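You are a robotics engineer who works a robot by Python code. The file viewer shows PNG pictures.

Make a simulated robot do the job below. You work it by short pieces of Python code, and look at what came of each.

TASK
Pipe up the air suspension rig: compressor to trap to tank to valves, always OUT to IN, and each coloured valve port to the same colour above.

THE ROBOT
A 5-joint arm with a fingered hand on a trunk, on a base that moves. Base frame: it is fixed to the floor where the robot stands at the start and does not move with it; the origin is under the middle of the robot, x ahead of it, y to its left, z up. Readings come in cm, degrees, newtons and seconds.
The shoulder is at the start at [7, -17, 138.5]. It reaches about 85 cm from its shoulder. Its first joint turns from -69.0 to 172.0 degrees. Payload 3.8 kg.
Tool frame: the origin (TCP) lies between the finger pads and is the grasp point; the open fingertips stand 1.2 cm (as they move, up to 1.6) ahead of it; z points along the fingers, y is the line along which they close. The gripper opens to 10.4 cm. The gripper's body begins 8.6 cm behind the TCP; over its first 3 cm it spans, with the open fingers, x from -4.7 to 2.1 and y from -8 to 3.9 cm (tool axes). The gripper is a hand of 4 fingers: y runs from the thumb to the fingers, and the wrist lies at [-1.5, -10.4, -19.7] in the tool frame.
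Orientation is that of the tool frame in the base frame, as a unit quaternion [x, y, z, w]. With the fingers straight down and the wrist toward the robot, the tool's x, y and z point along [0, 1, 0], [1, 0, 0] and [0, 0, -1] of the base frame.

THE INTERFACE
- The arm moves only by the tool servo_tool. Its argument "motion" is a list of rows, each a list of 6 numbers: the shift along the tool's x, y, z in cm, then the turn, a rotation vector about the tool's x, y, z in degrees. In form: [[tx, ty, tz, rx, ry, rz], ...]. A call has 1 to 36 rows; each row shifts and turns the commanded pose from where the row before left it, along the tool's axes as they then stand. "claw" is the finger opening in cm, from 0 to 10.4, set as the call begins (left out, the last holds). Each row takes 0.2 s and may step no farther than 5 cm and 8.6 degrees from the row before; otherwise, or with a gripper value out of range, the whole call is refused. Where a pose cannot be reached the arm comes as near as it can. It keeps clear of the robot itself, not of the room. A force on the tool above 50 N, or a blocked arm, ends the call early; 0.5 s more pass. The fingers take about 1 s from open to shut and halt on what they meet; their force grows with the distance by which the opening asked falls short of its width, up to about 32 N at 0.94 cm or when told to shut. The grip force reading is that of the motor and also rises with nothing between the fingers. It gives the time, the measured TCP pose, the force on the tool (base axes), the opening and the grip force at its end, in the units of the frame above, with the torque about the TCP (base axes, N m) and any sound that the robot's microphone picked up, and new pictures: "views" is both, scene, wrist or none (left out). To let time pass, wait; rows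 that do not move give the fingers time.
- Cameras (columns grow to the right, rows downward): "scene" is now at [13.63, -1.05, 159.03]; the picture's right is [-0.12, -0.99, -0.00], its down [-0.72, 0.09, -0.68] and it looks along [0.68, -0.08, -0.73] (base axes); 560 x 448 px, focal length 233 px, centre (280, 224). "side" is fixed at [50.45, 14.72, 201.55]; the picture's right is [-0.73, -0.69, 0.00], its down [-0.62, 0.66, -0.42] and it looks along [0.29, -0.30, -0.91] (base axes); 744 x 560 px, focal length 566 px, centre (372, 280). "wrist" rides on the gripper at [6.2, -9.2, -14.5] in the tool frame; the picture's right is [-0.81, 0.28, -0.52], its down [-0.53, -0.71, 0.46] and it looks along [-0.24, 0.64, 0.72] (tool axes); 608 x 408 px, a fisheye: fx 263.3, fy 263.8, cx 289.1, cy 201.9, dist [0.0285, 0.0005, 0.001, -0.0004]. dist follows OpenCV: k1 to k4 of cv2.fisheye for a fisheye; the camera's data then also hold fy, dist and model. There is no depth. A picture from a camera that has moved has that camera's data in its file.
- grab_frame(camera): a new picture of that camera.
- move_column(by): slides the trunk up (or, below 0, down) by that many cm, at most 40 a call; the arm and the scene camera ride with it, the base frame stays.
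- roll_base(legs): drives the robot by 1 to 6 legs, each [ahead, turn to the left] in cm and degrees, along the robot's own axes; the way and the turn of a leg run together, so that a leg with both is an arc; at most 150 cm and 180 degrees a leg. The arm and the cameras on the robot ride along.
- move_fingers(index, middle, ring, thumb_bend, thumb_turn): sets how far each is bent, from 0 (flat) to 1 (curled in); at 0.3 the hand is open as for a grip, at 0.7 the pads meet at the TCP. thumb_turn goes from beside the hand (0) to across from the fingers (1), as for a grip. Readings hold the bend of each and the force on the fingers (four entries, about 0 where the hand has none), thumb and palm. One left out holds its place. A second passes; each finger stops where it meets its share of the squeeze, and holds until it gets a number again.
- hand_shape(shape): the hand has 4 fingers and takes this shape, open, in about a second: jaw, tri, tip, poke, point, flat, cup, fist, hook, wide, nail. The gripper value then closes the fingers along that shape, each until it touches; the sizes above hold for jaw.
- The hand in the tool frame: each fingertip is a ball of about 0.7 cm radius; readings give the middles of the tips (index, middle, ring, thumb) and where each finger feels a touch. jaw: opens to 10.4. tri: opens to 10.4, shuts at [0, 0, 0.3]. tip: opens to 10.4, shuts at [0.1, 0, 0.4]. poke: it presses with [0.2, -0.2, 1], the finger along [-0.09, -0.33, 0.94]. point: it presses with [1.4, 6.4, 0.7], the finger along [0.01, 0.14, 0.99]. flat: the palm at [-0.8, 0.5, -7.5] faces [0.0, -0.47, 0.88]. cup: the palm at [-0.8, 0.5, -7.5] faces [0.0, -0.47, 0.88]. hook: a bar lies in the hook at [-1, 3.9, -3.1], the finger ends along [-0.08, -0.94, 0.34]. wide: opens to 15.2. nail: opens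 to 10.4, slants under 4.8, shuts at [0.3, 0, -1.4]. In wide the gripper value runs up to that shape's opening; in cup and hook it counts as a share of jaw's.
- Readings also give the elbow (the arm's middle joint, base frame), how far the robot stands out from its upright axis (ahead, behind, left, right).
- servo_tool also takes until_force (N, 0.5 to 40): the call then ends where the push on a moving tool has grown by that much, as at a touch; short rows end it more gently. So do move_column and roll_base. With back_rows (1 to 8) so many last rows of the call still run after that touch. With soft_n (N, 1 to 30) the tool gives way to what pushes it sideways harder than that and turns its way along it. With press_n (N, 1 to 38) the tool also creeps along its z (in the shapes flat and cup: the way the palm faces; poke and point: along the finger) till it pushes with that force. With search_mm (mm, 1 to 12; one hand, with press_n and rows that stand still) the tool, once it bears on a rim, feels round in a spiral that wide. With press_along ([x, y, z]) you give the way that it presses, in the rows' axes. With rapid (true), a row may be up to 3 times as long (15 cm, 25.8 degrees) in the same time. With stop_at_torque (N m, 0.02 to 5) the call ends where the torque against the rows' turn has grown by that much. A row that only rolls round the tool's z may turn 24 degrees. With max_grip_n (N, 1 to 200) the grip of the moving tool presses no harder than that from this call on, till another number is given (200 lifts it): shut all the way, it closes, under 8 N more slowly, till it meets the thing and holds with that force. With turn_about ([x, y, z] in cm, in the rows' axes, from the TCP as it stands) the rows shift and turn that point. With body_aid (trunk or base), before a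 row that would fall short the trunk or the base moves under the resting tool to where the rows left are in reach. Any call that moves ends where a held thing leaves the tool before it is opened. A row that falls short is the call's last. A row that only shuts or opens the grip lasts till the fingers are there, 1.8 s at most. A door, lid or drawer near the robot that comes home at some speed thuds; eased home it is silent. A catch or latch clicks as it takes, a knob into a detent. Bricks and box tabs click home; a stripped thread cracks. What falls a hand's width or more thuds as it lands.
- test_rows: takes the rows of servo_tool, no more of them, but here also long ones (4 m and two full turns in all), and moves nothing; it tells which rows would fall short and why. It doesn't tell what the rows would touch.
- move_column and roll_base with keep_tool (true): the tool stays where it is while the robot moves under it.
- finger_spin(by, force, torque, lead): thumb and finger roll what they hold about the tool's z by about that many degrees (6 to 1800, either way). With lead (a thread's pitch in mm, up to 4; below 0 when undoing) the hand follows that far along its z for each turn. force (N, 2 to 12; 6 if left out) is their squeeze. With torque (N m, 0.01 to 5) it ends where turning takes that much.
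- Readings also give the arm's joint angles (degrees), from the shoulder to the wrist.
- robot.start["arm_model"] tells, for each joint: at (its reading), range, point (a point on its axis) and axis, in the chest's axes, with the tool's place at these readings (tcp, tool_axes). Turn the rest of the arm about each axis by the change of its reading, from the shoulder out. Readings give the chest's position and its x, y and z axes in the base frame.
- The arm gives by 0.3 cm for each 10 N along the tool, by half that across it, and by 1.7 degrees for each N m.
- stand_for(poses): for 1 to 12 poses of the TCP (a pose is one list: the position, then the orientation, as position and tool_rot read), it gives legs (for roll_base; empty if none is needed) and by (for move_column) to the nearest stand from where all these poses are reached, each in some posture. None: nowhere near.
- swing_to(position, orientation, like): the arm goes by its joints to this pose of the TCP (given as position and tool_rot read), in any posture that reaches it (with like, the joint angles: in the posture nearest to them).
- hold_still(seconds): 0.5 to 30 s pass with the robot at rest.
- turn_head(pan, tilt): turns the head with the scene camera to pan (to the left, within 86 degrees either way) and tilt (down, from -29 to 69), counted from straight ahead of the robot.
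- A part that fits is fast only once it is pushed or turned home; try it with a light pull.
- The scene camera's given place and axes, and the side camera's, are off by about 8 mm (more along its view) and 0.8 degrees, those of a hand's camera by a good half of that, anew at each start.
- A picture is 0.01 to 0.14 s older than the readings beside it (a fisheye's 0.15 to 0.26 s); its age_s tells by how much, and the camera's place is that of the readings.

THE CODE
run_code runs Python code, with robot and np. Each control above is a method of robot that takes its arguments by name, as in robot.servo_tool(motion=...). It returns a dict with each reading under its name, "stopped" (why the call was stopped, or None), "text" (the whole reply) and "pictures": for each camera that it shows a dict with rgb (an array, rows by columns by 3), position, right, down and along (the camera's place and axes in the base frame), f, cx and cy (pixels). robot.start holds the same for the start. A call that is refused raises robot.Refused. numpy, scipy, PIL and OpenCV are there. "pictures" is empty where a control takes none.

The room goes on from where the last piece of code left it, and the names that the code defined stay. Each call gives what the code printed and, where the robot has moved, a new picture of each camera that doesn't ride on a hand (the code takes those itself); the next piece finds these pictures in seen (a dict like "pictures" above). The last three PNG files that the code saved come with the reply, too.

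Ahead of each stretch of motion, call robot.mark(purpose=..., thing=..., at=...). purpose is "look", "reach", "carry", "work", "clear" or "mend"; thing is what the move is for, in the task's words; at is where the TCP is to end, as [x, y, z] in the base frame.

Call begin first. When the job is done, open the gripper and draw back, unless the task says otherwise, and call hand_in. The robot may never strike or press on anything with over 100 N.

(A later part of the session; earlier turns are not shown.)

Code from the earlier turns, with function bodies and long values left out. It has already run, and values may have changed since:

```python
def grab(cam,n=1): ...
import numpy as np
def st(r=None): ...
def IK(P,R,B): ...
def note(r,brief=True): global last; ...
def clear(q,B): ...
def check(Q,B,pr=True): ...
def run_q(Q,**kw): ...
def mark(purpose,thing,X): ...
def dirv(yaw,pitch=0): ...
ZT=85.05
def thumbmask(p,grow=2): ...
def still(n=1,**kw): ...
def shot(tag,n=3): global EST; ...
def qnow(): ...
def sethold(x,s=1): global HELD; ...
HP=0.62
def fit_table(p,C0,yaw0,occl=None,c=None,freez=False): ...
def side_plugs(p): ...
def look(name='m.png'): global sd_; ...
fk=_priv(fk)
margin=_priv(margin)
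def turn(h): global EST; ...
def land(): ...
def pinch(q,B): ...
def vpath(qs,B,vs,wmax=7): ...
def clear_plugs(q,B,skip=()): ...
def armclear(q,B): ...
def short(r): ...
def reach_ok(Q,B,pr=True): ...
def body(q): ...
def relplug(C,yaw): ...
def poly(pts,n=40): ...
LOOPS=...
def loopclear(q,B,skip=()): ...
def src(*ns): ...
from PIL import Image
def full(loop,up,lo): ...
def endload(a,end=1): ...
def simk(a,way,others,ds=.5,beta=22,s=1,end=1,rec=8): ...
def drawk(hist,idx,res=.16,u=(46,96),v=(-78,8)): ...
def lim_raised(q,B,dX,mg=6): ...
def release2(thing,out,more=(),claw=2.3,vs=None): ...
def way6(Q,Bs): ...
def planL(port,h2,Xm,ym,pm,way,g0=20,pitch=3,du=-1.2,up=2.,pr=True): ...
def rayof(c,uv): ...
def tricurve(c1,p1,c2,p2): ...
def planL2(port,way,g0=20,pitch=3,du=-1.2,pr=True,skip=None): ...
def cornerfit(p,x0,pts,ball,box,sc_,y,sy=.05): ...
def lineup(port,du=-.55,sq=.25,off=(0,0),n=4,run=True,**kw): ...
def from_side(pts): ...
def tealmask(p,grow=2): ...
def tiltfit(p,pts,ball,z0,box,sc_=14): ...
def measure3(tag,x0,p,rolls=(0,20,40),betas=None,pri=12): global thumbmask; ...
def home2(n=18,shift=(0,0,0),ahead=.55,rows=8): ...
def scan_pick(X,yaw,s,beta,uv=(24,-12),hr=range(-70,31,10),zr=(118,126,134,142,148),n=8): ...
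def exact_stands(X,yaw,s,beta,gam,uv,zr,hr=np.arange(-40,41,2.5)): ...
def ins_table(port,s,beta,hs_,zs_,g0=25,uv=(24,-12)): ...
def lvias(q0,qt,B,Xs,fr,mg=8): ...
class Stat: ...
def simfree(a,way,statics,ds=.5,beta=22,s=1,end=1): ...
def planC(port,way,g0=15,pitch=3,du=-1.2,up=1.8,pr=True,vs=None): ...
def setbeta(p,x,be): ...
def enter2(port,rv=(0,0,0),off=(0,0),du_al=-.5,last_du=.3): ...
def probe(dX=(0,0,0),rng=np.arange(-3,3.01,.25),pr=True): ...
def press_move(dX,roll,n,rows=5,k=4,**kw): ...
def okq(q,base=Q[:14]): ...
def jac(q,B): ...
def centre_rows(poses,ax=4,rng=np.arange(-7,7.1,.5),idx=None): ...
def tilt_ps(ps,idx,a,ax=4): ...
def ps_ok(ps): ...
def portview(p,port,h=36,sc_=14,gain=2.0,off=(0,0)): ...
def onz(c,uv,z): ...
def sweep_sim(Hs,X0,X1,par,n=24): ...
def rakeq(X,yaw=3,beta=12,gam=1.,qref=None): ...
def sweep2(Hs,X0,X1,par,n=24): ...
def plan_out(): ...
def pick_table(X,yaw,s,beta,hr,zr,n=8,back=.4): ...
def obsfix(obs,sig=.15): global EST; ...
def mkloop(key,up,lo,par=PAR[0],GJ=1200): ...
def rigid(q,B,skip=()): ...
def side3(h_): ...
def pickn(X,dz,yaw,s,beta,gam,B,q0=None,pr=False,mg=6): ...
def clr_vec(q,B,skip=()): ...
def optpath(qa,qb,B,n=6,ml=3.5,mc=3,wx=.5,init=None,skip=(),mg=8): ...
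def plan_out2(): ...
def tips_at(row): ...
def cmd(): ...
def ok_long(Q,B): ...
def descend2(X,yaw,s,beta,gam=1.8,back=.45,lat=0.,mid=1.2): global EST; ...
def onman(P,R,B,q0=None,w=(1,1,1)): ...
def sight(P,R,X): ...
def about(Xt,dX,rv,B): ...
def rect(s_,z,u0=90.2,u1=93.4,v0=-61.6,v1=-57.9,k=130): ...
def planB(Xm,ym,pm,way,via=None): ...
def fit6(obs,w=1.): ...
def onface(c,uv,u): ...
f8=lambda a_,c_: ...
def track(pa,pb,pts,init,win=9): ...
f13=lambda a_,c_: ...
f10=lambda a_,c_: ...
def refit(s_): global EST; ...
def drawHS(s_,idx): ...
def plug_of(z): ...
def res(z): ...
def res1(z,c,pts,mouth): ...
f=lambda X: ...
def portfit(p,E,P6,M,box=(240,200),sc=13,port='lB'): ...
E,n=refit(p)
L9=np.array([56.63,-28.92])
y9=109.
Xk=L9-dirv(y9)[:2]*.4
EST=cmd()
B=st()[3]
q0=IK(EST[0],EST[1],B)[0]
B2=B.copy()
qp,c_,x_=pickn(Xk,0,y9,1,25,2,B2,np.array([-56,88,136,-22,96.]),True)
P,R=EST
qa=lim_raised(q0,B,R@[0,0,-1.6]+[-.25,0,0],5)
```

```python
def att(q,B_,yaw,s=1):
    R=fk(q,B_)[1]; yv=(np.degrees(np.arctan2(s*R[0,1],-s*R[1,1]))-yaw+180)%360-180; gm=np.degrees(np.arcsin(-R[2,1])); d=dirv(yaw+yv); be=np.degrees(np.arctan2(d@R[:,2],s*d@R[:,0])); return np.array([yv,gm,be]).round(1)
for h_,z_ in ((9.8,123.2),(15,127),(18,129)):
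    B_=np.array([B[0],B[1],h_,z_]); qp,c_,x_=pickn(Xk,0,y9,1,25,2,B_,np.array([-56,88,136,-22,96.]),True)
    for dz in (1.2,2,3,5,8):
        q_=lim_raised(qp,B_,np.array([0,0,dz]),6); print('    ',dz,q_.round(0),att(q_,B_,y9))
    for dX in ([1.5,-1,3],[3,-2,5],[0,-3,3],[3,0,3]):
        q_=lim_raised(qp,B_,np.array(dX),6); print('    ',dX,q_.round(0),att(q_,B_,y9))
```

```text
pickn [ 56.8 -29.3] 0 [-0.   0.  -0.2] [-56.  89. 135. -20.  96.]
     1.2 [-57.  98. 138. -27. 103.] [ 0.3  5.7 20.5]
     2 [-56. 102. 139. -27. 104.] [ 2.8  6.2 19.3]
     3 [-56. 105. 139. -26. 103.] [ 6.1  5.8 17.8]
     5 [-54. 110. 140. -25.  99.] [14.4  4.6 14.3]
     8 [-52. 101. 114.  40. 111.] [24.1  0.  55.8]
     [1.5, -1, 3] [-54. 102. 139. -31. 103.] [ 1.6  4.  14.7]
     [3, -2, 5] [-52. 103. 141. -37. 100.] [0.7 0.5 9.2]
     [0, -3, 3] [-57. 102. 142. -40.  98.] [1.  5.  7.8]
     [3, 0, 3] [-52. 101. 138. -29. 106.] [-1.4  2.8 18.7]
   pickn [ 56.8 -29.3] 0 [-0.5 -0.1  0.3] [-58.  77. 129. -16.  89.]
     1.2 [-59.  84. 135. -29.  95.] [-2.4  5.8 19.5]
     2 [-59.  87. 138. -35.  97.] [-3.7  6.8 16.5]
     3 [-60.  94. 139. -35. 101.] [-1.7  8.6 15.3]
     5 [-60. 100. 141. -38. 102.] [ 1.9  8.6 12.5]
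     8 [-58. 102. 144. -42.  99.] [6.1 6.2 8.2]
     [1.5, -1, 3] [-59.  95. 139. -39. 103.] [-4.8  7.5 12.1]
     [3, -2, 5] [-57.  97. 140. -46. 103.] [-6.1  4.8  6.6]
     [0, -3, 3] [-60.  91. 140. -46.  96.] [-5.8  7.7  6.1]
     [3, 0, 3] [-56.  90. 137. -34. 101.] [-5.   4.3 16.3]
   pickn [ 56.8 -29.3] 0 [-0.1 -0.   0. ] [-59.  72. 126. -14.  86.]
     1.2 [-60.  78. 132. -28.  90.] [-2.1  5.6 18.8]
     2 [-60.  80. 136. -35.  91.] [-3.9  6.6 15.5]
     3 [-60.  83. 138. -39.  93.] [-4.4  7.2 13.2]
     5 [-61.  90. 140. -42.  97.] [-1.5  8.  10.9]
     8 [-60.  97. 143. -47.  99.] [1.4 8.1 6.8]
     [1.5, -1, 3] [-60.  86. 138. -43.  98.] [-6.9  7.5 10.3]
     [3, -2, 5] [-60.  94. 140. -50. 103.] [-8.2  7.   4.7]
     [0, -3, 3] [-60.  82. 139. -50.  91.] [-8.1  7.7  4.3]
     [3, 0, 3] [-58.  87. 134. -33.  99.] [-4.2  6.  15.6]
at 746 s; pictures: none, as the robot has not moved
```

```python
LOOPS['B']=poly([[89,-64.3,87.6],[84,-64,86.8],[80,-63,86.1],[76.3,-60.3,85.95],[73,-56.5,85.45],[70,-53.2,85.4],[66,-50,85.4],[63.5,-44,85.4],[60.8,-40,85.4],[57.3,-30.8,85.6]])
EST=cmd(); B=st()[3]; q0=IK(EST[0],EST[1],B)[0]; P,R=EST
B2=B.copy(); B2[2]=9.8
qp,c_,x_=pickn(Xk,0,y9,1,25,2,B2,np.array([-56,88,136,-22,96.]),True)
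qh=lim_raised(qp,B2,np.array([1.0,-.3,3.2]),6); print(qh.round(0),att(qh,B2,y9),pinch(qh,B).round(1),pinch(qh,B2).round(1))
qa=lim_raised(q0,B,R@[0,0,-1.6]+[-.2,-.05,0],5)
vias=[lim_raised(qa,B,np.array(X_)-pinch(qa,B),8) for X_ in ([84.5,-64.7,92],[80.5,-65,94.5],[76,-64.8,97.5],[70,-63,99])]
mid=optpath(vias[-1],qh,B,n=4,ml=4,mc=3,mg=6)
Q1=vpath([q0,qa]+vias[:3],B,[.5,1.0,2,2.6,2.6])
Qall=vpath([q0,qa]+vias+mid+[qh],B,[.5,1.0,2,2.6,3,3.2,3.2,3.2,3,2.5,1.2])
for i,q_ in enumerate(Qall): print(i,pinch(q_,B).round(1),q_.round(0),clear(q_,B),loopclear(q_,B)[:3],clear_plugs(q_,B,skip=('lB',))[:2],round(body(q_)))
print(reach_ok(Qall[:36],B))
```

```text
cmd-EST [0. 0. 0.] [0. 0. 0.]
   pickn [ 56.8 -29.3] 0 [ 0.  -0.1  0.5] [-56.  88. 134. -18.  96.]
[-55. 103. 139. -28. 103.] [ 3.5  4.6 16.9] [ 53.2 -36.7  88.1] [ 58.3 -28.8  88.1]
0 [ 90.1 -65.   88. ] [ 50.  26.  42. -62.  79.] (1.2, 2, 9) (-0.4, 'P', 15) (0.89, 'lY') 43
1 [ 89.7 -65.2  88.6] [ 49.  26.  44. -64.  79.] (1.61, 2, 9) (-0.2, 'P', 15) (1.49, 'lY') 43
2 [ 89.1 -65.3  89.3] [ 48.  27.  48. -67.  80.] (2.13, 17, 13) (0.2, 'P', 15) (2.18, 'lY') 43
3 [ 88.2 -65.3  90. ] [ 45.  27.  53. -70.  80.] (2.86, 17, 13) (0.7, 'P', 15) (2.83, 'lY') 43
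4 [ 87.1 -65.2  90.7] [ 43.  28.  59. -74.  81.] (3.85, 17, 13) (1.1, 'P', 15) (3.32, 'lY') 44
5 [ 85.7 -64.9  91.4] [ 40.  29.  66. -78.  83.] (5.07, 17, 13) (1.4, 'P', 14) (3.94, 'lY') 44
6 [ 84.  -64.7  92.3] [ 37.  30.  72. -82.  84.] (6.4, 2, 0) (1.9, 'P', 14) (4.61, 'uY') 44
7 [ 82.2 -64.8  93.4] [ 34.  32.  78. -86.  85.] (7.6, 2, 0) (1.9, 'P', 40) (5.48, 'uY') 45
8 [ 80.1 -65.   94.8] [ 32.  34.  84. -90.  86.] (8.95, 19, 0) (1.3, 'Y', 1) (6.79, 'uY') 46
9 [ 77.9 -65.   96.3] [ 29.  36.  90. -96.  87.] (9.17, 19, 0) (1.2, 'P', 9) (8.54, 'uY') 48
10 [ 75.4 -64.7  97.8] [  26.   38.   97. -100.   89.] (9.64, 19, 0) (2.1, 'P', 9) (10.46, 'uP') 49
11 [ 72.7 -63.8  98.8] [  22.   41.  106. -105.   93.] (10.43, 19, 0) (3.8, 'P', 9) (12.66, 'uP') 50
12 [ 69.7 -62.9  98.9] [  15.   44.  114. -107.   96.] (12.04, 19, 0) (5.5, 'P', 9) (15.43, 'uP') 52
13 [ 69.  -62.   98.4] [   9.   47.  118. -102.   96.] (12.35, 9, 0) (5.7, 'P', 34) (16.47, 'uP') 56
14 [ 69.1 -61.   98. ] [  4.  48. 121. -96.  97.] (11.72, 9, 0) (5.4, 'P', 32) (16.63, 'uP') 58
15 [ 68.9 -59.8  97.5] [ -1.  51. 123. -89.  97.] (11.1, 9, 0) (5.2, 'P', 31) (16.7, 'uP') 61
16 [ 68.5 -58.4  97.1] [ -6.  54. 126. -84.  97.] (10.52, 9, 0) (5.3, 'P', 31) (16.65, 'uP') 64
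17 [ 67.9 -56.9  96.7] [-11.  57. 128. -78.  98.] (9.99, 9, 0) (5.3, 'P', 19) (16.54, 'uP') 67
18 [ 67.3 -55.2  96.2] [-16.  61. 130. -73.  98.] (9.46, 9, 0) (5.3, 'P', 2) (16.4, 'uP') 70
19 [ 66.7 -53.5  95.7] [-20.  64. 132. -68.  98.] (8.94, 9, 0) (5.4, 'P', 2) (16.5, 'uP') 69
20 [ 66.  -51.6  95.1] [-24.  68. 133. -63.  99.] (8.42, 9, 0) (5.5, 'O', 31) (16.95, 'uP') 69
21 [ 65.2 -49.7  94.5] [-28.  72. 135. -58.  99.] (7.88, 9, 0) (4.8, 'O', 19) (17.38, 'uO') 73
22 [ 64.3 -47.8  93.9] [-32.  77. 136. -53. 100.] (7.36, 9, 0) (4.0, 'O', 2) (17.79, 'uO') 77
23 [ 63.3 -45.9  93.2] [-35.  81. 136. -49. 100.] (6.87, 9, 0) (4.0, 'O', 2) (18.65, 'uO') 81
24 [ 62.  -43.9  92.5] [-39.  86. 137. -44. 101.] (6.29, 9, 0) (5.1, 'O', 26) (19.89, 'uG') 85
25 [ 60.6 -42.3  91.6] [-42.  90. 138. -41. 102.] (5.61, 9, 0) (5.4, 'B', 19) (21.1, 'uG') 88
26 [ 59.1 -40.9  90.8] [-45.  93. 138. -38. 102.] (5.0, 9, 0) (4.6, 'B', 19) (22.31, 'lG') 91
27 [ 57.8 -39.7  90.1] [-47.  95. 138. -35. 102.] (4.49, 9, 0) (3.9, 'B', 19) (23.33, 'lG') 93
28 [ 56.5 -38.8  89.5] [-49.  98. 139. -33. 103.] (4.01, 2, 0) (3.3, 'B', 21) (24.38, 'vIN') 95
29 [ 55.3 -37.9  89. ] [-51. 100. 139. -31. 103.] (3.37, 2, 0) (2.7, 'B', 22) (25.32, 'vIN') 96
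30 [ 54.2 -37.3  88.5] [-53. 102. 139. -30. 103.] (2.8, 2, 0) (2.2, 'B', 2) (26.27, 'vIN') 97
31 [ 53.2 -36.7  88.1] [-55. 103. 139. -28. 103.] (2.29, 2, 0) (2.0, 'B', 2) (27.19, 'vIN') 99
True
at 746 s; pictures: scene, side
```

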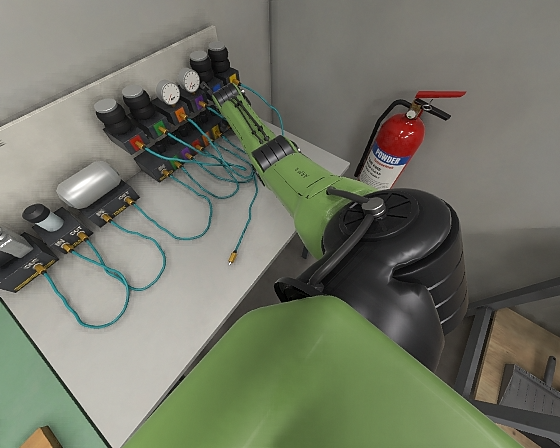

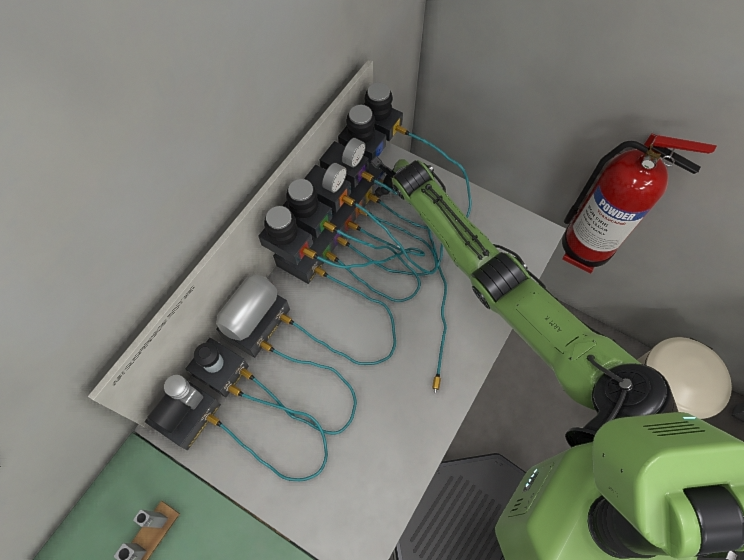

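```python
for dX in ([2.5,-1,3.5],[3,-2,4],[2,-2,3.5],[4,-1,4]):
    q_=lim_raised(qp,B2,np.array(dX),6); print(dX,q_.round(0),att(q_,B2,y9),(pinch(q_,B2)-pinch(qp,B2)).round(1))
for dz in (.15,.6,1.2):
    q_=pickn(Xk,dz,y9,1,25,2,B2,qp,True)[0]; print((pinch(q_,B2)-pinch(qp,B2)).round(2))
qh=lim_raised(qp,B2,np.array([2.5,-1.5,3.6]),6)
vias=[lim_raised(qa,B,np.array(X_)-pinch(qa,B),8) for X_ in ([84.5,-64.7,92],[80.5,-64.9,94.5],[76,-65,97])]
v4=lim_raised(vias[-1]*.8+qh*.2,B,np.array([71,-62.5,98.3])-pinch(vias[-1]*.8+qh*.2,B),8)
mid=optpath(v4,qh,B,n=4,ml=4,mc=3,mg=6)
Qall=vpath([q0,qa]+vias+[v4]+mid+[qh],B,[.5,1.0,2,2.6,3,3.2,3.2,3.2,3,2.5,1.2])
for i,q_ in enumerate(Qall): print(i,pinch(q_,B).round(1),q_.round(0),clear(q_,B)[0],loopclear(q_,B)[:3])
print(reach_ok(Qall[:36],B))
print([ (round(h_,1),clear(qh,np.r_[B[:2],h_,B[3]])[0],loopclear(qh,np.r_[B[:2],h_,B[3]])[0]) for h_ in np.linspace(B[2],10,6)])
```

```text
[2.5, -1, 3.5] [-53. 102. 139. -32. 103.] [ 0.2  2.7 14.6] [ 3.1 -0.3  2.5]
[3, -2, 4] [-52. 102. 140. -36. 102.] [-1.2  1.4 10.9] [ 3.8 -1.2  2.7]
[2, -2, 3.5] [-54. 102. 140. -36. 101.] [-0.1  2.8 11.2] [ 2.8 -1.2  2.1]
[4, -1, 4] [-51. 102. 139. -33. 105.] [-2.   1.  14.6] [ 4.5 -0.5  3.3]
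   pickn [ 56.8 -29.3] 0.15 [-0.4  0.1 -0.9] [-56.  89. 135. -21.  96.]
[0.01 0.01 0.14]
   pickn [ 56.8 -29.3] 0.6 [-2.7  0.2 -3.6] [-56.  89. 138. -27.  96.]
[0.01 0.02 0.58]
   pickn [ 56.8 -29.3] 1.2 [-4.6  0.4 -5.9] [-55.  89. 141. -33.  97.]
[0.02 0.04 1.16]
0 [ 90.1 -65.   88. ] [ 50.  26.  42. -62.  79.] 1.19 (-0.4, 'P', 15)
1 [ 89.7 -65.2  88.6] [ 49.  26.  44. -64.  79.] 1.6 (-0.2, 'P', 15)
2 [ 89.2 -65.3  89.2] [ 48.  27.  48. -66.  80.] 2.1 (0.2, 'P', 15)
3 [ 88.3 -65.3  89.9] [ 46.  27.  53. -70.  80.] 2.8 (0.7, 'P', 15)
4 [ 87.2 -65.2  90.6] [ 43.  28.  59. -73.  81.] 3.75 (1.1, 'P', 15)
5 [ 85.8 -64.9  91.3] [ 40.  29.  65. -77.  82.] 4.93 (1.5, 'P', 14)
6 [ 84.2 -64.7  92.2] [ 37.  30.  71. -81.  84.] 6.26 (1.8, 'P', 14)
7 [ 82.5 -64.7  93.3] [ 35.  31.  77. -85.  85.] 7.45 (1.8, 'P', 40)
8 [ 80.5 -64.9  94.5] [ 32.  33.  83. -90.  86.] 8.78 (1.5, 'Y', 1)
9 [ 78.1 -65.   95.7] [ 30.  35.  89. -95.  87.] 9.05 (1.2, 'P', 9)
10 [ 75.8 -65.   97.2] [ 26.  38.  96. -98.  89.] 9.54 (1.8, 'P', 9)
11 [ 73.9 -64.3  98.3] [ 20.  42. 105. -98.  90.] 10.65 (2.9, 'P', 9)
12 [ 71.9 -63.   98.5] [ 13.  45. 113. -96.  90.] 12.35 (4.0, 'P', 9)
13 [ 70.2 -61.8  98. ] [  6.  48. 118. -92.  91.] 11.64 (4.8, 'P', 34)
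14 [ 69.7 -60.5  97.6] [  0.  51. 121. -87.  92.] 11.03 (4.7, 'P', 31)
15 [ 69.2 -59.   97.1] [ -5.  54. 124. -81.  93.] 10.45 (4.8, 'P', 31)
16 [ 68.5 -57.4  96.7] [-11.  58. 127. -76.  94.] 9.9 (4.9, 'P', 19)
17 [ 67.7 -55.7  96.2] [-16.  61. 129. -71.  94.] 9.38 (5.0, 'P', 22)
18 [ 66.9 -53.9  95.7] [-20.  66. 131. -66.  95.] 8.85 (5.2, 'P', 2)
19 [ 66.  -52.   95.1] [-25.  70. 133. -62.  96.] 8.33 (5.6, 'O', 31)
20 [ 65.1 -50.   94.4] [-29.  74. 134. -57.  97.] 7.77 (4.9, 'O', 19)
21 [ 64.1 -48.1  93.7] [-33.  79. 135. -53.  98.] 7.19 (4.0, 'O', 2)
22 [ 63.  -46.2  93. ] [-37.  83. 136. -49.  99.] 6.62 (4.0, 'O', 2)
23 [ 61.6 -44.3  92.1] [-40.  88. 137. -45. 100.] 5.96 (5.0, 'O', 26)
24 [ 60.2 -42.8  91.2] [-43.  91. 138. -42. 101.] 5.3 (5.1, 'B', 19)
25 [ 58.9 -41.6  90.5] [-46.  94. 138. -40. 101.] 4.73 (4.4, 'B', 19)
26 [ 57.6 -40.5  89.8] [-48.  97. 139. -38. 102.] 4.25 (3.8, 'B', 19)
27 [ 56.5 -39.6  89.3] [-50.  99. 139. -36. 102.] 3.79 (3.2, 'B', 2)
28 [ 55.4 -38.9  88.8] [-52. 100. 139. -35. 102.] 3.19 (2.6, 'B', 2)
29 [ 54.4 -38.3  88.3] [-53. 102. 140. -34. 102.] 2.67 (2.2, 'B', 2)
True
[(np.float64(-4.5), 2.67, 2.2), (np.float64(-1.6), 2.67, 1.9), (np.float64(1.3), 2.67, 1.9), (np.float64(4.2), 2.67, 2.2), (np.float64(7.1), 2.67, 2.0), (np.float64(10.0), 2.67, 2.1)]
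at 746 s; pictures: scene, side
```

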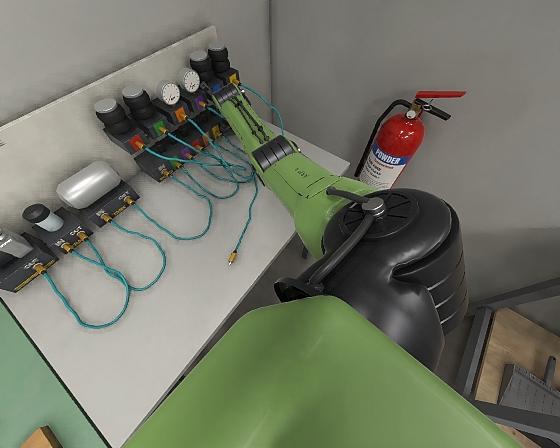

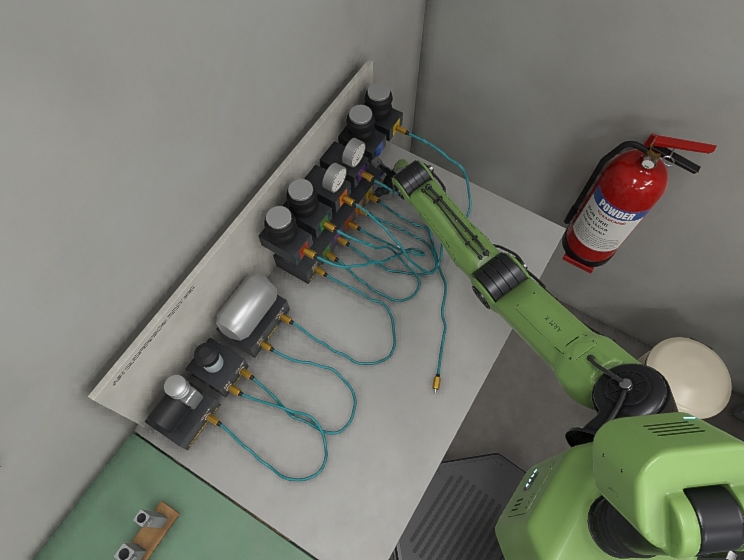

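```python
B2=np.array([B[0],B[1],16.4,128.])
qp,c_,x_=pickn(Xk,0,y9,1,25,2,B2,np.array([-58,77,129,-16,89.]),True)
for dz in (.15,.6,1.2,2):
    q_=pickn(Xk,dz,y9,1,25,2,B2,qp,True)[0]; print((pinch(q_,B2)-pinch(qp,B2)).round(2))
for dX in ([0,0,3],[1,0,3],[.5,.5,3]):
    q_=lim_raised(qp,B2,np.array(dX),6); print(dX,q_.round(0),att(q_,B2,y9),(pinch(q_,B2)-pinch(qp,B2)).round(1))
ins_table('uB',1,22,(13,16.4),(128,),g0=0,uv=B[:2])
ins_table('uB',1,26,(13,16.4),(128,),g0=0,uv=B[:2])
Q1=vpath([q0,qa]+vias,B,[.5,1.0,2,2.4,1.5])
print(len(Q1),check(Q1,B),reach_ok(Q1,B))
for dz in (0,1.5,3,4.8): print(dz,clear(Q1[-1],B+[0,0,0,dz]),loopclear(Q1[-1],B+[0,0,0,dz]))
```

```text
pickn [ 56.8 -29.3] 0 [-1.  -0.2  0.3] [-59.  74. 127. -16.  87.]
   pickn [ 56.8 -29.3] 0.15 [ 0.6  0.1 -0.2] [-59.  76. 128. -15.  88.]
[0.   0.01 0.14]
   pickn [ 56.8 -29.3] 0.6 [ 1.2  0.9 -4.4] [-59.  78. 131. -22.  87.]
[0.01 0.04 0.56]
   pickn [ 56.8 -29.3] 1.2 [-3.1  1.2 -8.3] [-58.  76. 135. -32.  86.]
[0.02 0.04 1.17]
   pickn [ 56.8 -29.3] 2 [ -6.2   1.4 -11. ] [-58.  75. 139. -39.  86.]
[0.02 0.04 1.97]
[0, 0, 3] [-60.  88. 139. -37.  98.] [-3.6  7.9 14.7] [0.2 0.2 2.6]
[1, 0, 3] [-59.  89. 138. -38. 100.] [-4.9  7.5 14.6] [1.1 0.1 2.8]
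[0.5, 0.5, 3] [-60.  88. 138. -36.  99.] [-3.9  7.7 16.2] [0.6 0.6 2.8]
   uB 128 13 gam -5.5 [ 32.  48.  68. -81.  90.] body 60 [] (1.91, 'uP') 12.8 (2.2, 'P', 9)
   uB 128 16.4 gam -10.4 [ 25.  53.  71. -81.  95.] body 63 [] (1.8, 'uP') 12.7 (2.1, 'P', 36)
   uB 128 13 gam -7.0 [ 28.  49.  71. -79.  95.] body 60 [] (1.87, 'uP') 13.7 (2.1, 'P', 9)
   uB 128 16.4 gam -11.7 [ 21.  54.  74. -79. 100.] body 63 [] (1.76, 'uP') 13.7 (2.0, 'P', 36)
rows 12 minclear (1.2, 2, 9) at 0 margin 16.6
 tcp [[90.6, -64.7, 86.6], [90.2, -64.9, 87.2], [89.6, -65.1, 87.9], [88.8, -65.1, 88.6], [87.7, -65.0, 89.2], [86.3, -64.7, 89.9], [84.8, -64.5, 90.7], [83.1, -64.6, 91.8], [81.3, -64.8, 92.9], [79.4, -64.9, 93.9], [77.8, -65.0, 94.8], [76.4, -65.0, 95.5]] [ 76.42 -65.03  95.54]
12 1.2 True
0 (9.47, 19, 0) (1.7, 'P', 9, [77.0, -58.0, 97.0])
1.5 (10.89, 19, 0) (2.4, 'P', 9, [77.0, -58.0, 97.0])
3 (12.33, 19, 0) (3.5, 'P', 9, [79.0, -58.0, 97.0])
4.8 (14.06, 19, 0) (4.9, 'P', 9, [79.0, -58.0, 97.0])
at 746 s; pictures: scene, side
```

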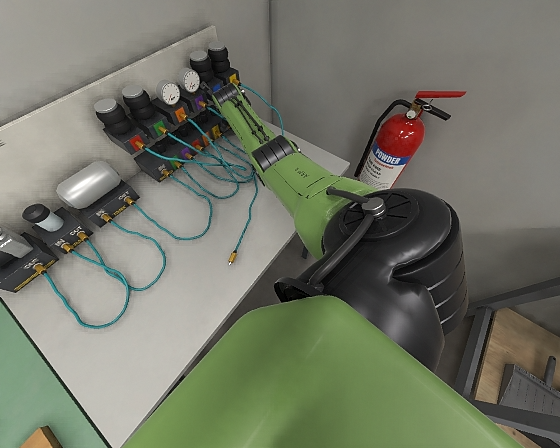

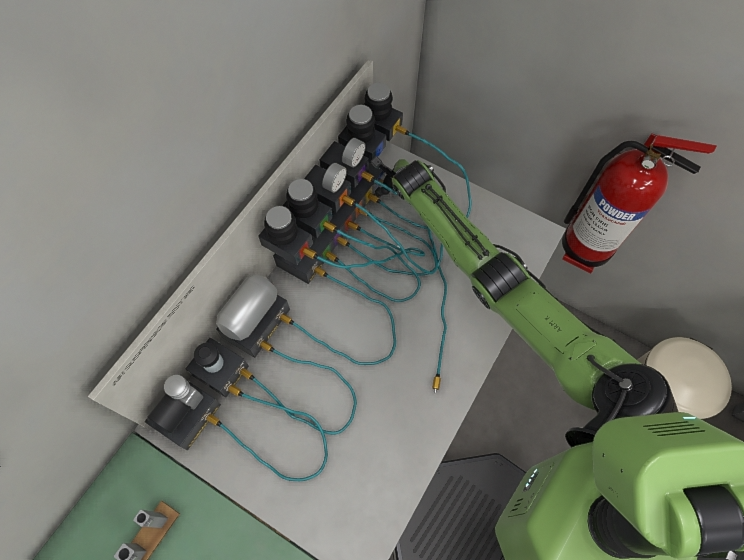

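```python
mark('clear','blue hose plug in the lower blue valve port',fk(Q1[-1],B)[0]+[0,0,4.7])
EST=cmd()
r=still(1,claw=1.7); print(r['finger forces'])
EST=cmd()
r=run_q(Q1); assert not r['stopped'] and not short(r); print(r['finger forces'])
p=shot('lB_after',3)
Image.fromarray(np.clip(p['rgb']*1.3,0,255).astype(np.uint8)).resize((1216,816),Image.BICUBIC).save('w.png')
r=note(robot.move_column(by=4.7)); EST=st()[:2]
```

```text
cmd-EST [0. 0. 0.] [0. 0. 0.]
t=748.0 stop=None P=[ 91.18 -64.33  86.24] q=[ 52.3  24.8  36.7 -59.3  78.6] B=[ 24.09 -12.    -4.49 123.3 ] F=[-1.  -0.2 -0.3] w=1.68 gf=0.1 {'mean force': [1.19, 0.18, -0.65], 'touch': [None, [-1.0, 0.02, -2.64], None, None], "joints allow a turn about the tool's z of": [0.0, 0.0]}
[0.0, 1.0, 0.1, 0.1, 0.0, 0.0]
   cmd-EST [ 0.07  0.13 -0.11] [-0.02 -0.02 -0.01]
t=751.0 stop=None P=[ 76.07 -65.07  95.5 ] q=[ 26.4  38.   95.4 -98.4  88.7] B=[ 24.08 -12.01  -4.48 123.3 ] F=[-0.2 -0.4  0.7] w=1.68 gf=0.1 {"joints allow a turn about the tool's z of": [0.0, 0.0]}
   err [-0.2  -0.08 -0.07] [-0.12 -0.18 -0.02]
[0.0, 0.1, 0.0, 0.1, 0.1, 0.1]
t=752.2 stop=None P=[ 76.14 -65.08 100.3 ] q=[ 26.5  38.   95.3 -98.5  88.6] B=[ 24.05 -12.03  -4.48 127.77] F=[-0.5  1.1  0.1] w=1.68 gf=0.1
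at 752 s; pictures: scene, side, w.png
```

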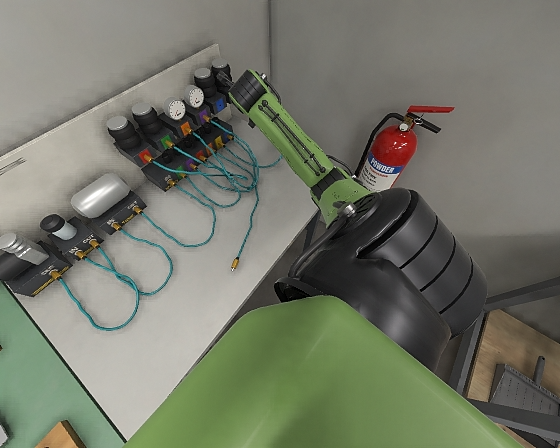

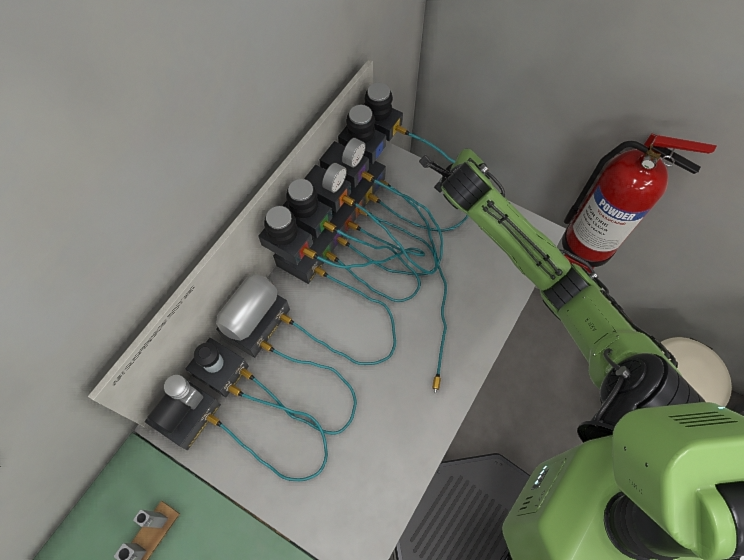

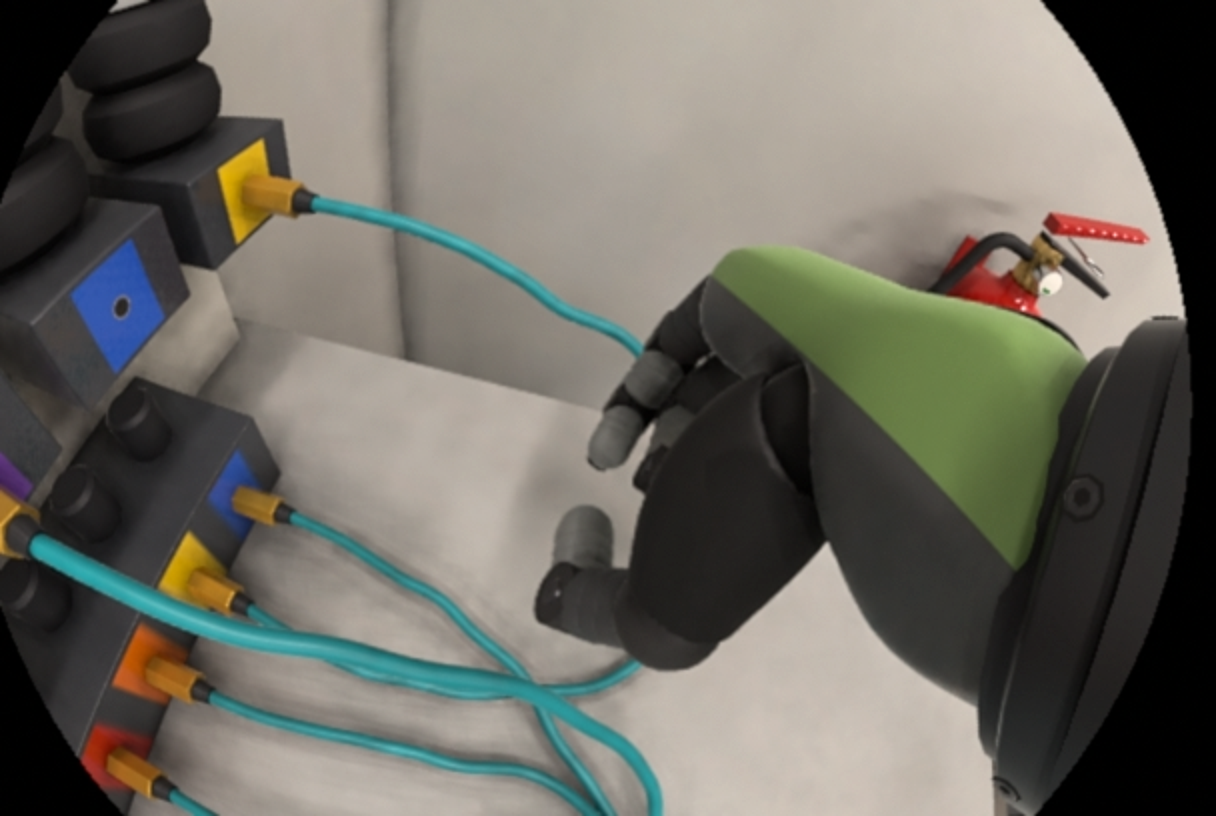

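```python
look(None) if False else None
sd_=grab('side',4); print(side_plugs(sd_))
EST=cmd(); B=st()[3]; q0=IK(EST[0],EST[1],B)[0]; print(B,q0)
B2=np.array([B[0],B[1],16.3,128.])
qp,c_,x_=pickn(Xk,0,y9,1,25,2,B2,np.array([-58,77,129,-16,89.]),True)
qh=lim_raised(qp,B2,np.array([.4,.2,3.0]),6); print(qh.round(0),att(qh,B2,y9),pinch(qh,B).round(1),pinch(qh,B2).round(1))
mid=optpath(q0,qh,B,n=5,ml=4,mc=3,mg=6)
Qs=vpath([q0]+mid+[qh],B,[1.5,3,3.2,3.2,3.2,2.6,1.2])
for i,q_ in enumerate(Qs): print(i,pinch(q_,B).round(1),q_.round(0),clear(q_,B)[0],loopclear(q_,B)[:3],round(body(q_)))
print(reach_ok(Qs,B))
print([ (round(float(h_),1),clear(qh,np.r_[B[:2],h_,B[3]])[0],loopclear(qh,np.r_[B[:2],h_,B[3]])[0]) for h_ in np.linspace(B[2],17,8)])
```

```text
[([91.49, 1.6], 1.0, 88), ([91.47, -5.52], 180.0, 89), ([56.63, -28.92], 108.0, 79)]
   cmd-EST [ 0.04  0.05 -0.01] [0.15 0.19 0.12]
[ 24.05 -12.03  -4.48 127.77] [ 26.65  37.94  95.48 -98.8   88.5 ]
   pickn [ 56.8 -29.3] 0 [-2.  -0.3  0.7] [-58.  73. 127. -16.  88.]
[-60.  89. 138. -37. 101.] [-5.1  8.2 15.7] [ 49.1 -39.6  88.5] [ 57.2 -29.   88.7]
0 [ 74.7 -64.3 100.6] [ 21.  39. 100. -95.  89.] 13.92 (4.3, 'P', 9) 49
1 [ 73.2 -63.2  99.4] [ 13.  41. 106. -90.  90.] 13.54 (4.0, 'P', 9) 50
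2 [ 71.6 -61.8  98.2] [  6.  44. 111. -85.  90.] 12.14 (4.1, 'P', 33) 54
3 [ 69.8 -60.3  97.2] [ -1.  47. 116. -81.  91.] 10.93 (4.4, 'P', 31) 57
4 [ 68.1 -58.6  96.2] [ -9.  50. 120. -76.  92.] 9.81 (5.1, 'P', 19) 60
5 [ 66.3 -56.8  95.2] [-15.  53. 123. -71.  93.] 8.81 (5.5, 'P', 19) 63
6 [ 64.5 -54.9  94.3] [-22.  57. 126. -67.  94.] 7.89 (5.8, 'P', 2) 60
7 [ 62.7 -52.9  93.3] [-28.  61. 129. -63.  95.] 7.06 (6.5, 'P', 2) 61
8 [ 60.8 -50.9  92.5] [-33.  65. 131. -59.  95.] 6.32 (7.0, 'O', 2) 65
9 [ 59.  -49.   91.6] [-39.  69. 133. -55.  96.] 5.64 (7.1, 'B', 21) 68
10 [ 57.1 -47.   90.8] [-43.  73. 134. -51.  97.] 5.07 (6.7, 'B', 2) 71
11 [ 55.4 -45.3  90.2] [-47.  77. 135. -48.  98.] 4.61 (6.6, 'B', 2) 74
12 [ 53.8 -43.7  89.6] [-51.  80. 136. -45.  99.] 4.09 (6.4, 'B', 2) 76
13 [ 52.3 -42.4  89.2] [-54.  83. 137. -42. 100.] 3.54 (6.2, 'B', 2) 78
14 [ 51.1 -41.3  88.9] [-56.  85. 138. -40. 100.] 3.1 (6.1, 'B', 24) 80
15 [ 50.  -40.4  88.7] [-58.  87. 138. -39. 101.] 2.76 (6.1, 'B', 26) 82
16 [ 49.1 -39.6  88.5] [-60.  89. 138. -37. 101.] 2.49 (6.0, 'B', 1) 83
True
[(-4.5, 2.49, 6.0), (-1.4, 2.49, 4.4), (1.7, 2.49, 3.0), (4.7, 2.49, 1.9), (7.8, 2.49, 1.7), (10.9, 2.49, 1.8), (13.9, 2.49, 1.9), (17.0, 2.49, 3.1)]
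at 752 s; pictures: scene, side
```

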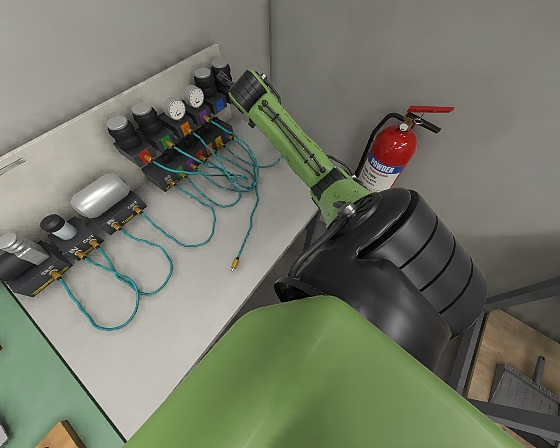

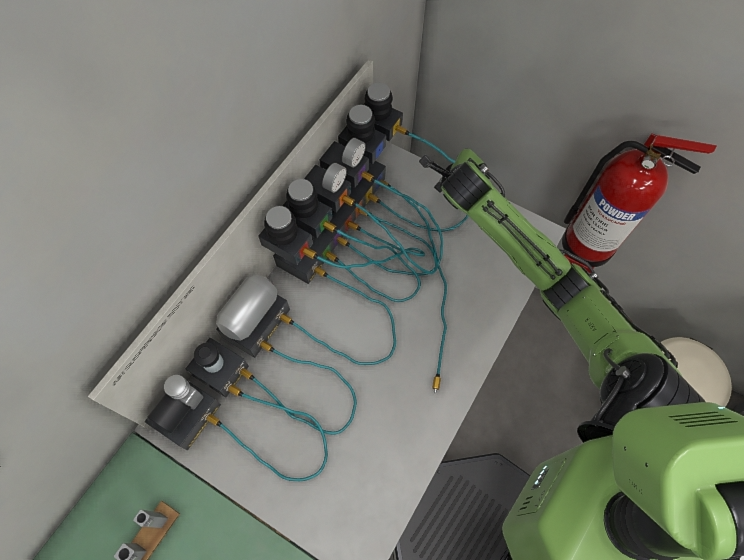

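```python
mark('reach','free plug of the blue hose',np.r_[Xk,ZT+.85])
r=run_q(Qs,claw=2.3); assert not r['stopped'] and not short(r)
r=turn(16.5)
sethold([.6,-.1,-1.1,25,0,0],1)
p=shot('L9_hover',3)
Image.fromarray(np.clip(p['rgb']*1.3,0,255).astype(np.uint8)).resize((1216,816),Image.BICUBIC).save('w.png')
C,yaw,im=fit_table(p,np.r_[L9,ZT+HP],y9,occl=thumbmask(p)|tealmask(p)); Image.fromarray(im).save('f.png'); relplug(C,yaw)
```

```text
t=756.1 stop=None P=[ 48.83 -39.46  87.03] q=[-59.7  88.9 138.2 -37.1 100.7] B=[ 24.01 -12.03  -4.48 127.92] F=[ 0.5 -0.5  0.2] w=2.28 gf=0.1 {"joints allow a turn about the tool's z of": [0.0, 0.0]}
   err [-0.06 -0.06  0.04] [-0.18 -0.11 -0.23]
base 21.0 (2.64, 2, 0)
t=757.7 stop=None P=[ 57.05 -28.68  87.16] q=[-59.7  89.  138.  -36.9 100.9] B=[ 24.   -12.05  16.56 127.92] F=[-0.3 -0.9  0.7] w=2.28 gf=0.0 
table plug [ 56.39 -28.98  85.67] yaw 110.0  cost/n 0.41
   pinch behind centre 0.0 lat -0.92 hand yaw -76.0 ball z [np.float64(88.28), np.float64(88.87)]
at 758 s; pictures: scene, side, w.png, f.png
```

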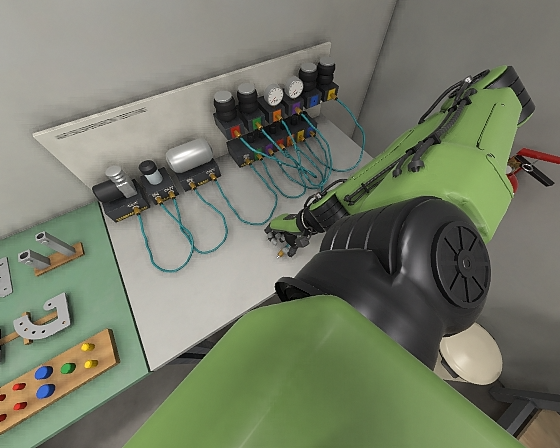

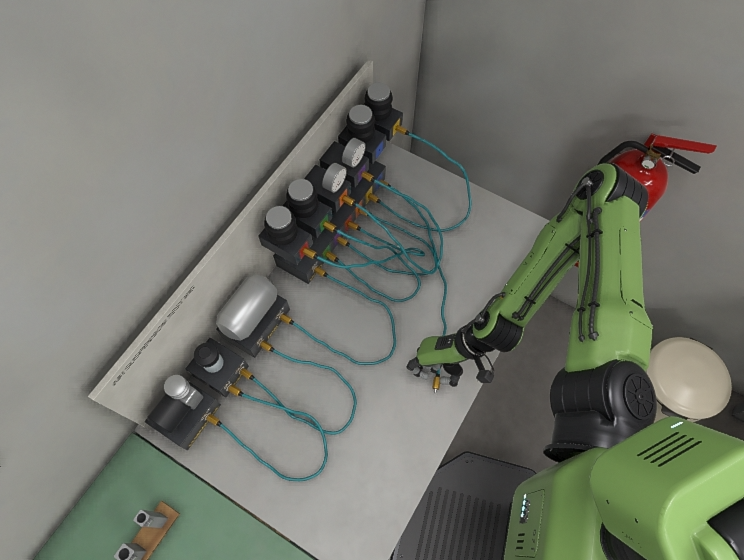

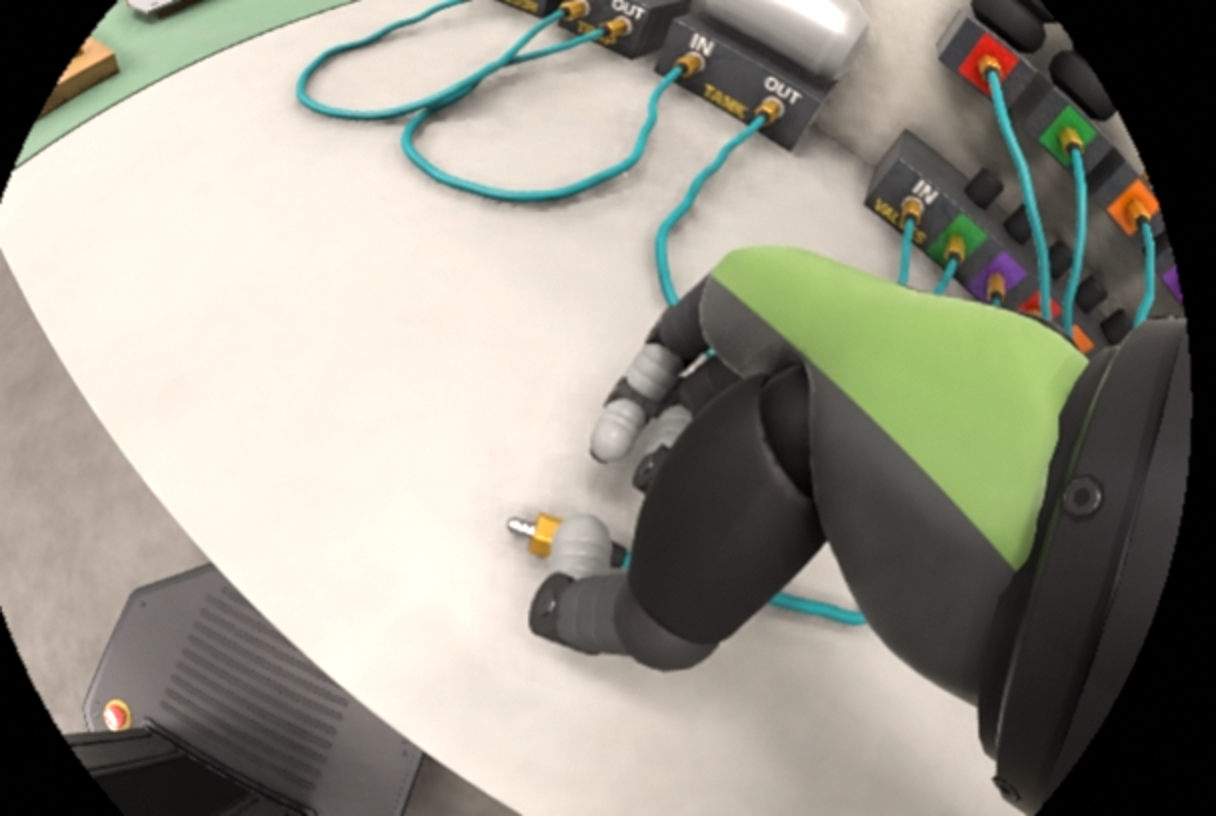

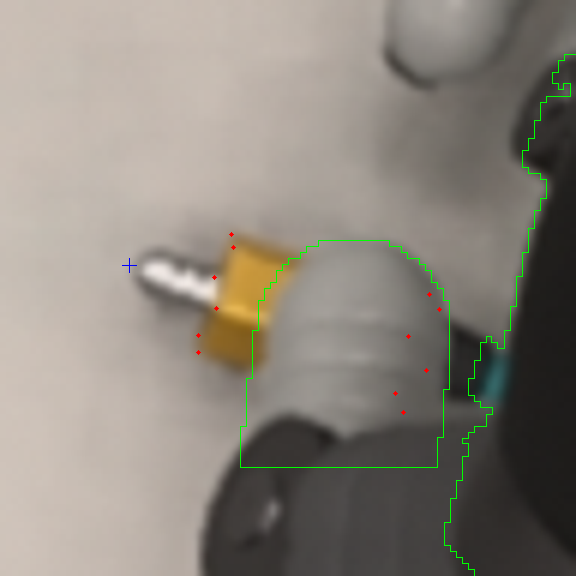

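```python
B=st()[3]; EST=cmd(); q0=IK(EST[0],EST[1],B)[0]
Xp_=C[:2]-dirv(yaw)[:2]*.4
for be in (25,27):
  for dz in (1.2,.6,.15,0):
    q_=pickn(Xp_,dz,yaw,1,be,2,B,q0,True)[0]
qs=[pickn(Xp_,1.2,yaw,1,25,2,B,q0)[0],pickn(Xp_,.15,yaw,1,25,2,B,q0)[0]]
Q=vpath([q0]+qs,B,[1.2,.9,.35]); check(Q,B); print(reach_ok(Q,B))
for q_ in Q: print(pinch(q_,B).round(2),q_.round(0),att(q_,B,yaw))
```

```text
cmd-EST [ 0.09 -0.08 -0.03] [-0.01 -0.08 -0.03]
   pickn [ 56.5 -29.4] 1.2 [-4.3  1.3 -9.7] [-58.  75. 136. -34.  85.]
   pickn [ 56.5 -29.4] 0.6 [-0.7  1.1 -6.7] [-59.  77. 132. -26.  86.]
   pickn [ 56.5 -29.4] 0.15 [ 3.5  0.5 -0.6] [-60.  79. 127. -13.  87.]
   pickn [ 56.5 -29.4] 0 [ 1.5  0.2 -0.4] [-59.  77. 127. -14.  87.]
   pickn [ 56.5 -29.4] 1.2 [ -5.    1.5 -11.3] [-58.  75. 136. -34.  86.]
   pickn [ 56.5 -29.4] 0.6 [-0.7  1.4 -8.2] [-59.  78. 132. -25.  87.]
   pickn [ 56.5 -29.4] 0.15 [4.  0.3 0.6] [-60.  79. 125.  -8.  89.]
   pickn [ 56.5 -29.4] 0 [2.  0.2 0.1] [-60.  78. 125. -10.  89.]
rows 7 minclear (0.34, 2, 0) at 6 margin 6.2
 tcp [[56.8, -28.8, 86.6], [56.4, -29.0, 85.8], [56.5, -29.2, 85.2], [56.5, -29.0, 84.9], [56.4, -29.0, 84.7], [56.4, -28.9, 84.6], [56.3, -29.0, 84.6]] [ 56.31 -28.96  84.58]
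True
[ 57.02 -28.97  88.09] [-58.  81. 138. -37.  92.] [-5.4  5.  15.4]
[ 56.55 -29.2   87.34] [-58.  76. 137. -35.  86.] [-4.6  3.6 15.1]
[ 56.64 -29.37  86.68] [-58.  76. 134. -30.  85.] [-3.3  3.1 16.8]
[ 56.64 -29.31  86.35] [-59.  76. 132. -25.  86.] [-1.5  2.8 19.1]
[ 56.6  -29.28  86.16] [-59.  77. 130. -21.  86.] [ 0.2  2.6 21.1]
[ 56.56 -29.29  86.06] [-59.  78. 128. -17.  87.] [ 1.9  2.5 22.8]
[ 56.54 -29.34  86.03] [-60.  79. 127. -13.  87.] [ 3.5  2.5 24.4]
at 758 s; pictures: scene, side
```

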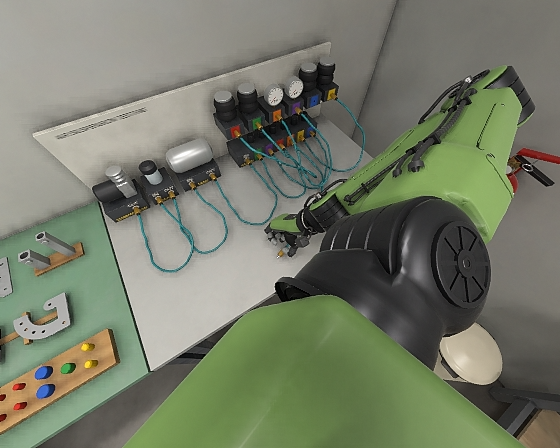

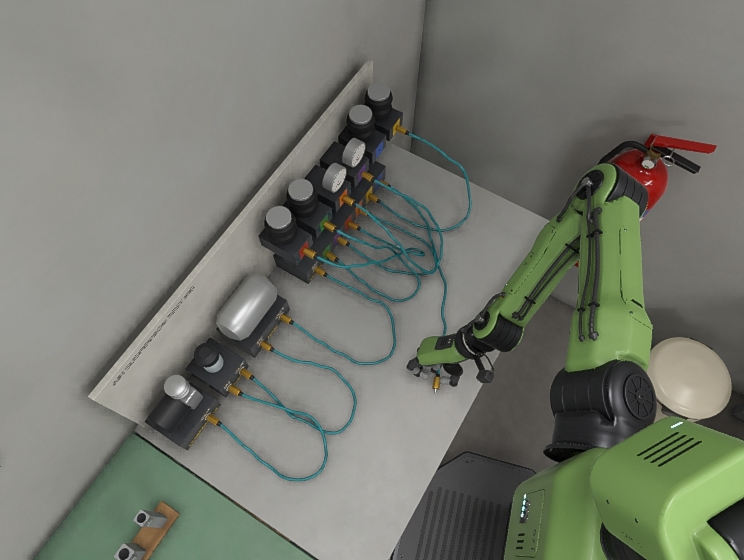

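```python
qf=pickn(Xp_,.06,yaw,1,25.5,2,B,q0,True)[0]
qs=[pickn(Xp_,1.2,yaw,1,25,2,B,q0)[0],qf]
Q=vpath([q0]+qs,B,[1.2,.9,.35]); m=check(Q,B); assert m>.05 and reach_ok(Q,B)
r=run_q(Q); assert not short(r) and not r['stopped']
r=land()
p=shot('L9_down',3)
C,yaw,im=fit_table(p,C,yaw,occl=thumbmask(p)|tealmask(p)); Image.fromarray(im).save('f.png'); relplug(C,yaw); print(att(qnow(),st()[3],yaw))
```

```text
pickn [ 56.5 -29.4] 0.06 [ 2.6  0.3 -0.3] [-60.  78. 126. -12.  88.]
rows 7 minclear (0.27, 2, 0) at 6 margin 6.2
 tcp [[56.8, -28.8, 86.6], [56.4, -29.0, 85.8], [56.5, -29.2, 85.2], [56.5, -29.1, 84.8], [56.5, -29.0, 84.7], [56.4, -28.9, 84.5], [56.3, -28.9, 84.5]] [ 56.3  -28.94  84.5 ]
t=759.5 stop=None P=[ 56.17 -29.06  84.56] q=[-59.7  78.1 126.  -11.9  87.5] B=[ 24.11 -12.17  16.52 128.1 ] F=[ 0.   0.7 -0.4] w=2.28 gf=0.1 {"joints allow a turn about the tool's z of": [0.0, -10.0]}
   err [-0.13 -0.11  0.06] [ 0.17 -0.16  0.14]
t=760.6 stop=None P=[ 56.32 -29.05  84.44] q=[-59.6  78.1 126.  -12.   87.5] B=[ 24.04 -11.93  16.52 128.03] F=[-1.3  0.3  2.7] w=2.31 gf=0.1 {'mean force': [0.29, 0.27, 0.9], 'touch': [[-0.36, 2.21, -0.85], None, None, None], 'out of reach, approached as far as the arm can': "row 3 (row 3: the arm can't take that pose from this posture; short by 0.0 cm and 0.0 degrees)", "joints allow a turn about the tool's z of": [0.0, 0.0]}
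   touch w [array([ 58.64, -28.82,  84.98]), None, None, None] balls [array([ 58.21, -28.73,  85.73]), array([ 54.77, -30.03,  85.95])] ff [2.2, 0.1, 0.0, 0.0, 0.1, 0.0]
   torque [ 0.   -0.08 -0.02]
table plug [ 56.58 -28.89  85.67] yaw 110.0  cost/n 0.57
   pinch behind centre 0.39 lat 0.19 hand yaw -67.5 ball z [np.float64(85.71), np.float64(85.93)]
[ 2.2  1.6 25. ]
at 761 s; pictures: scene, side, f.png
```

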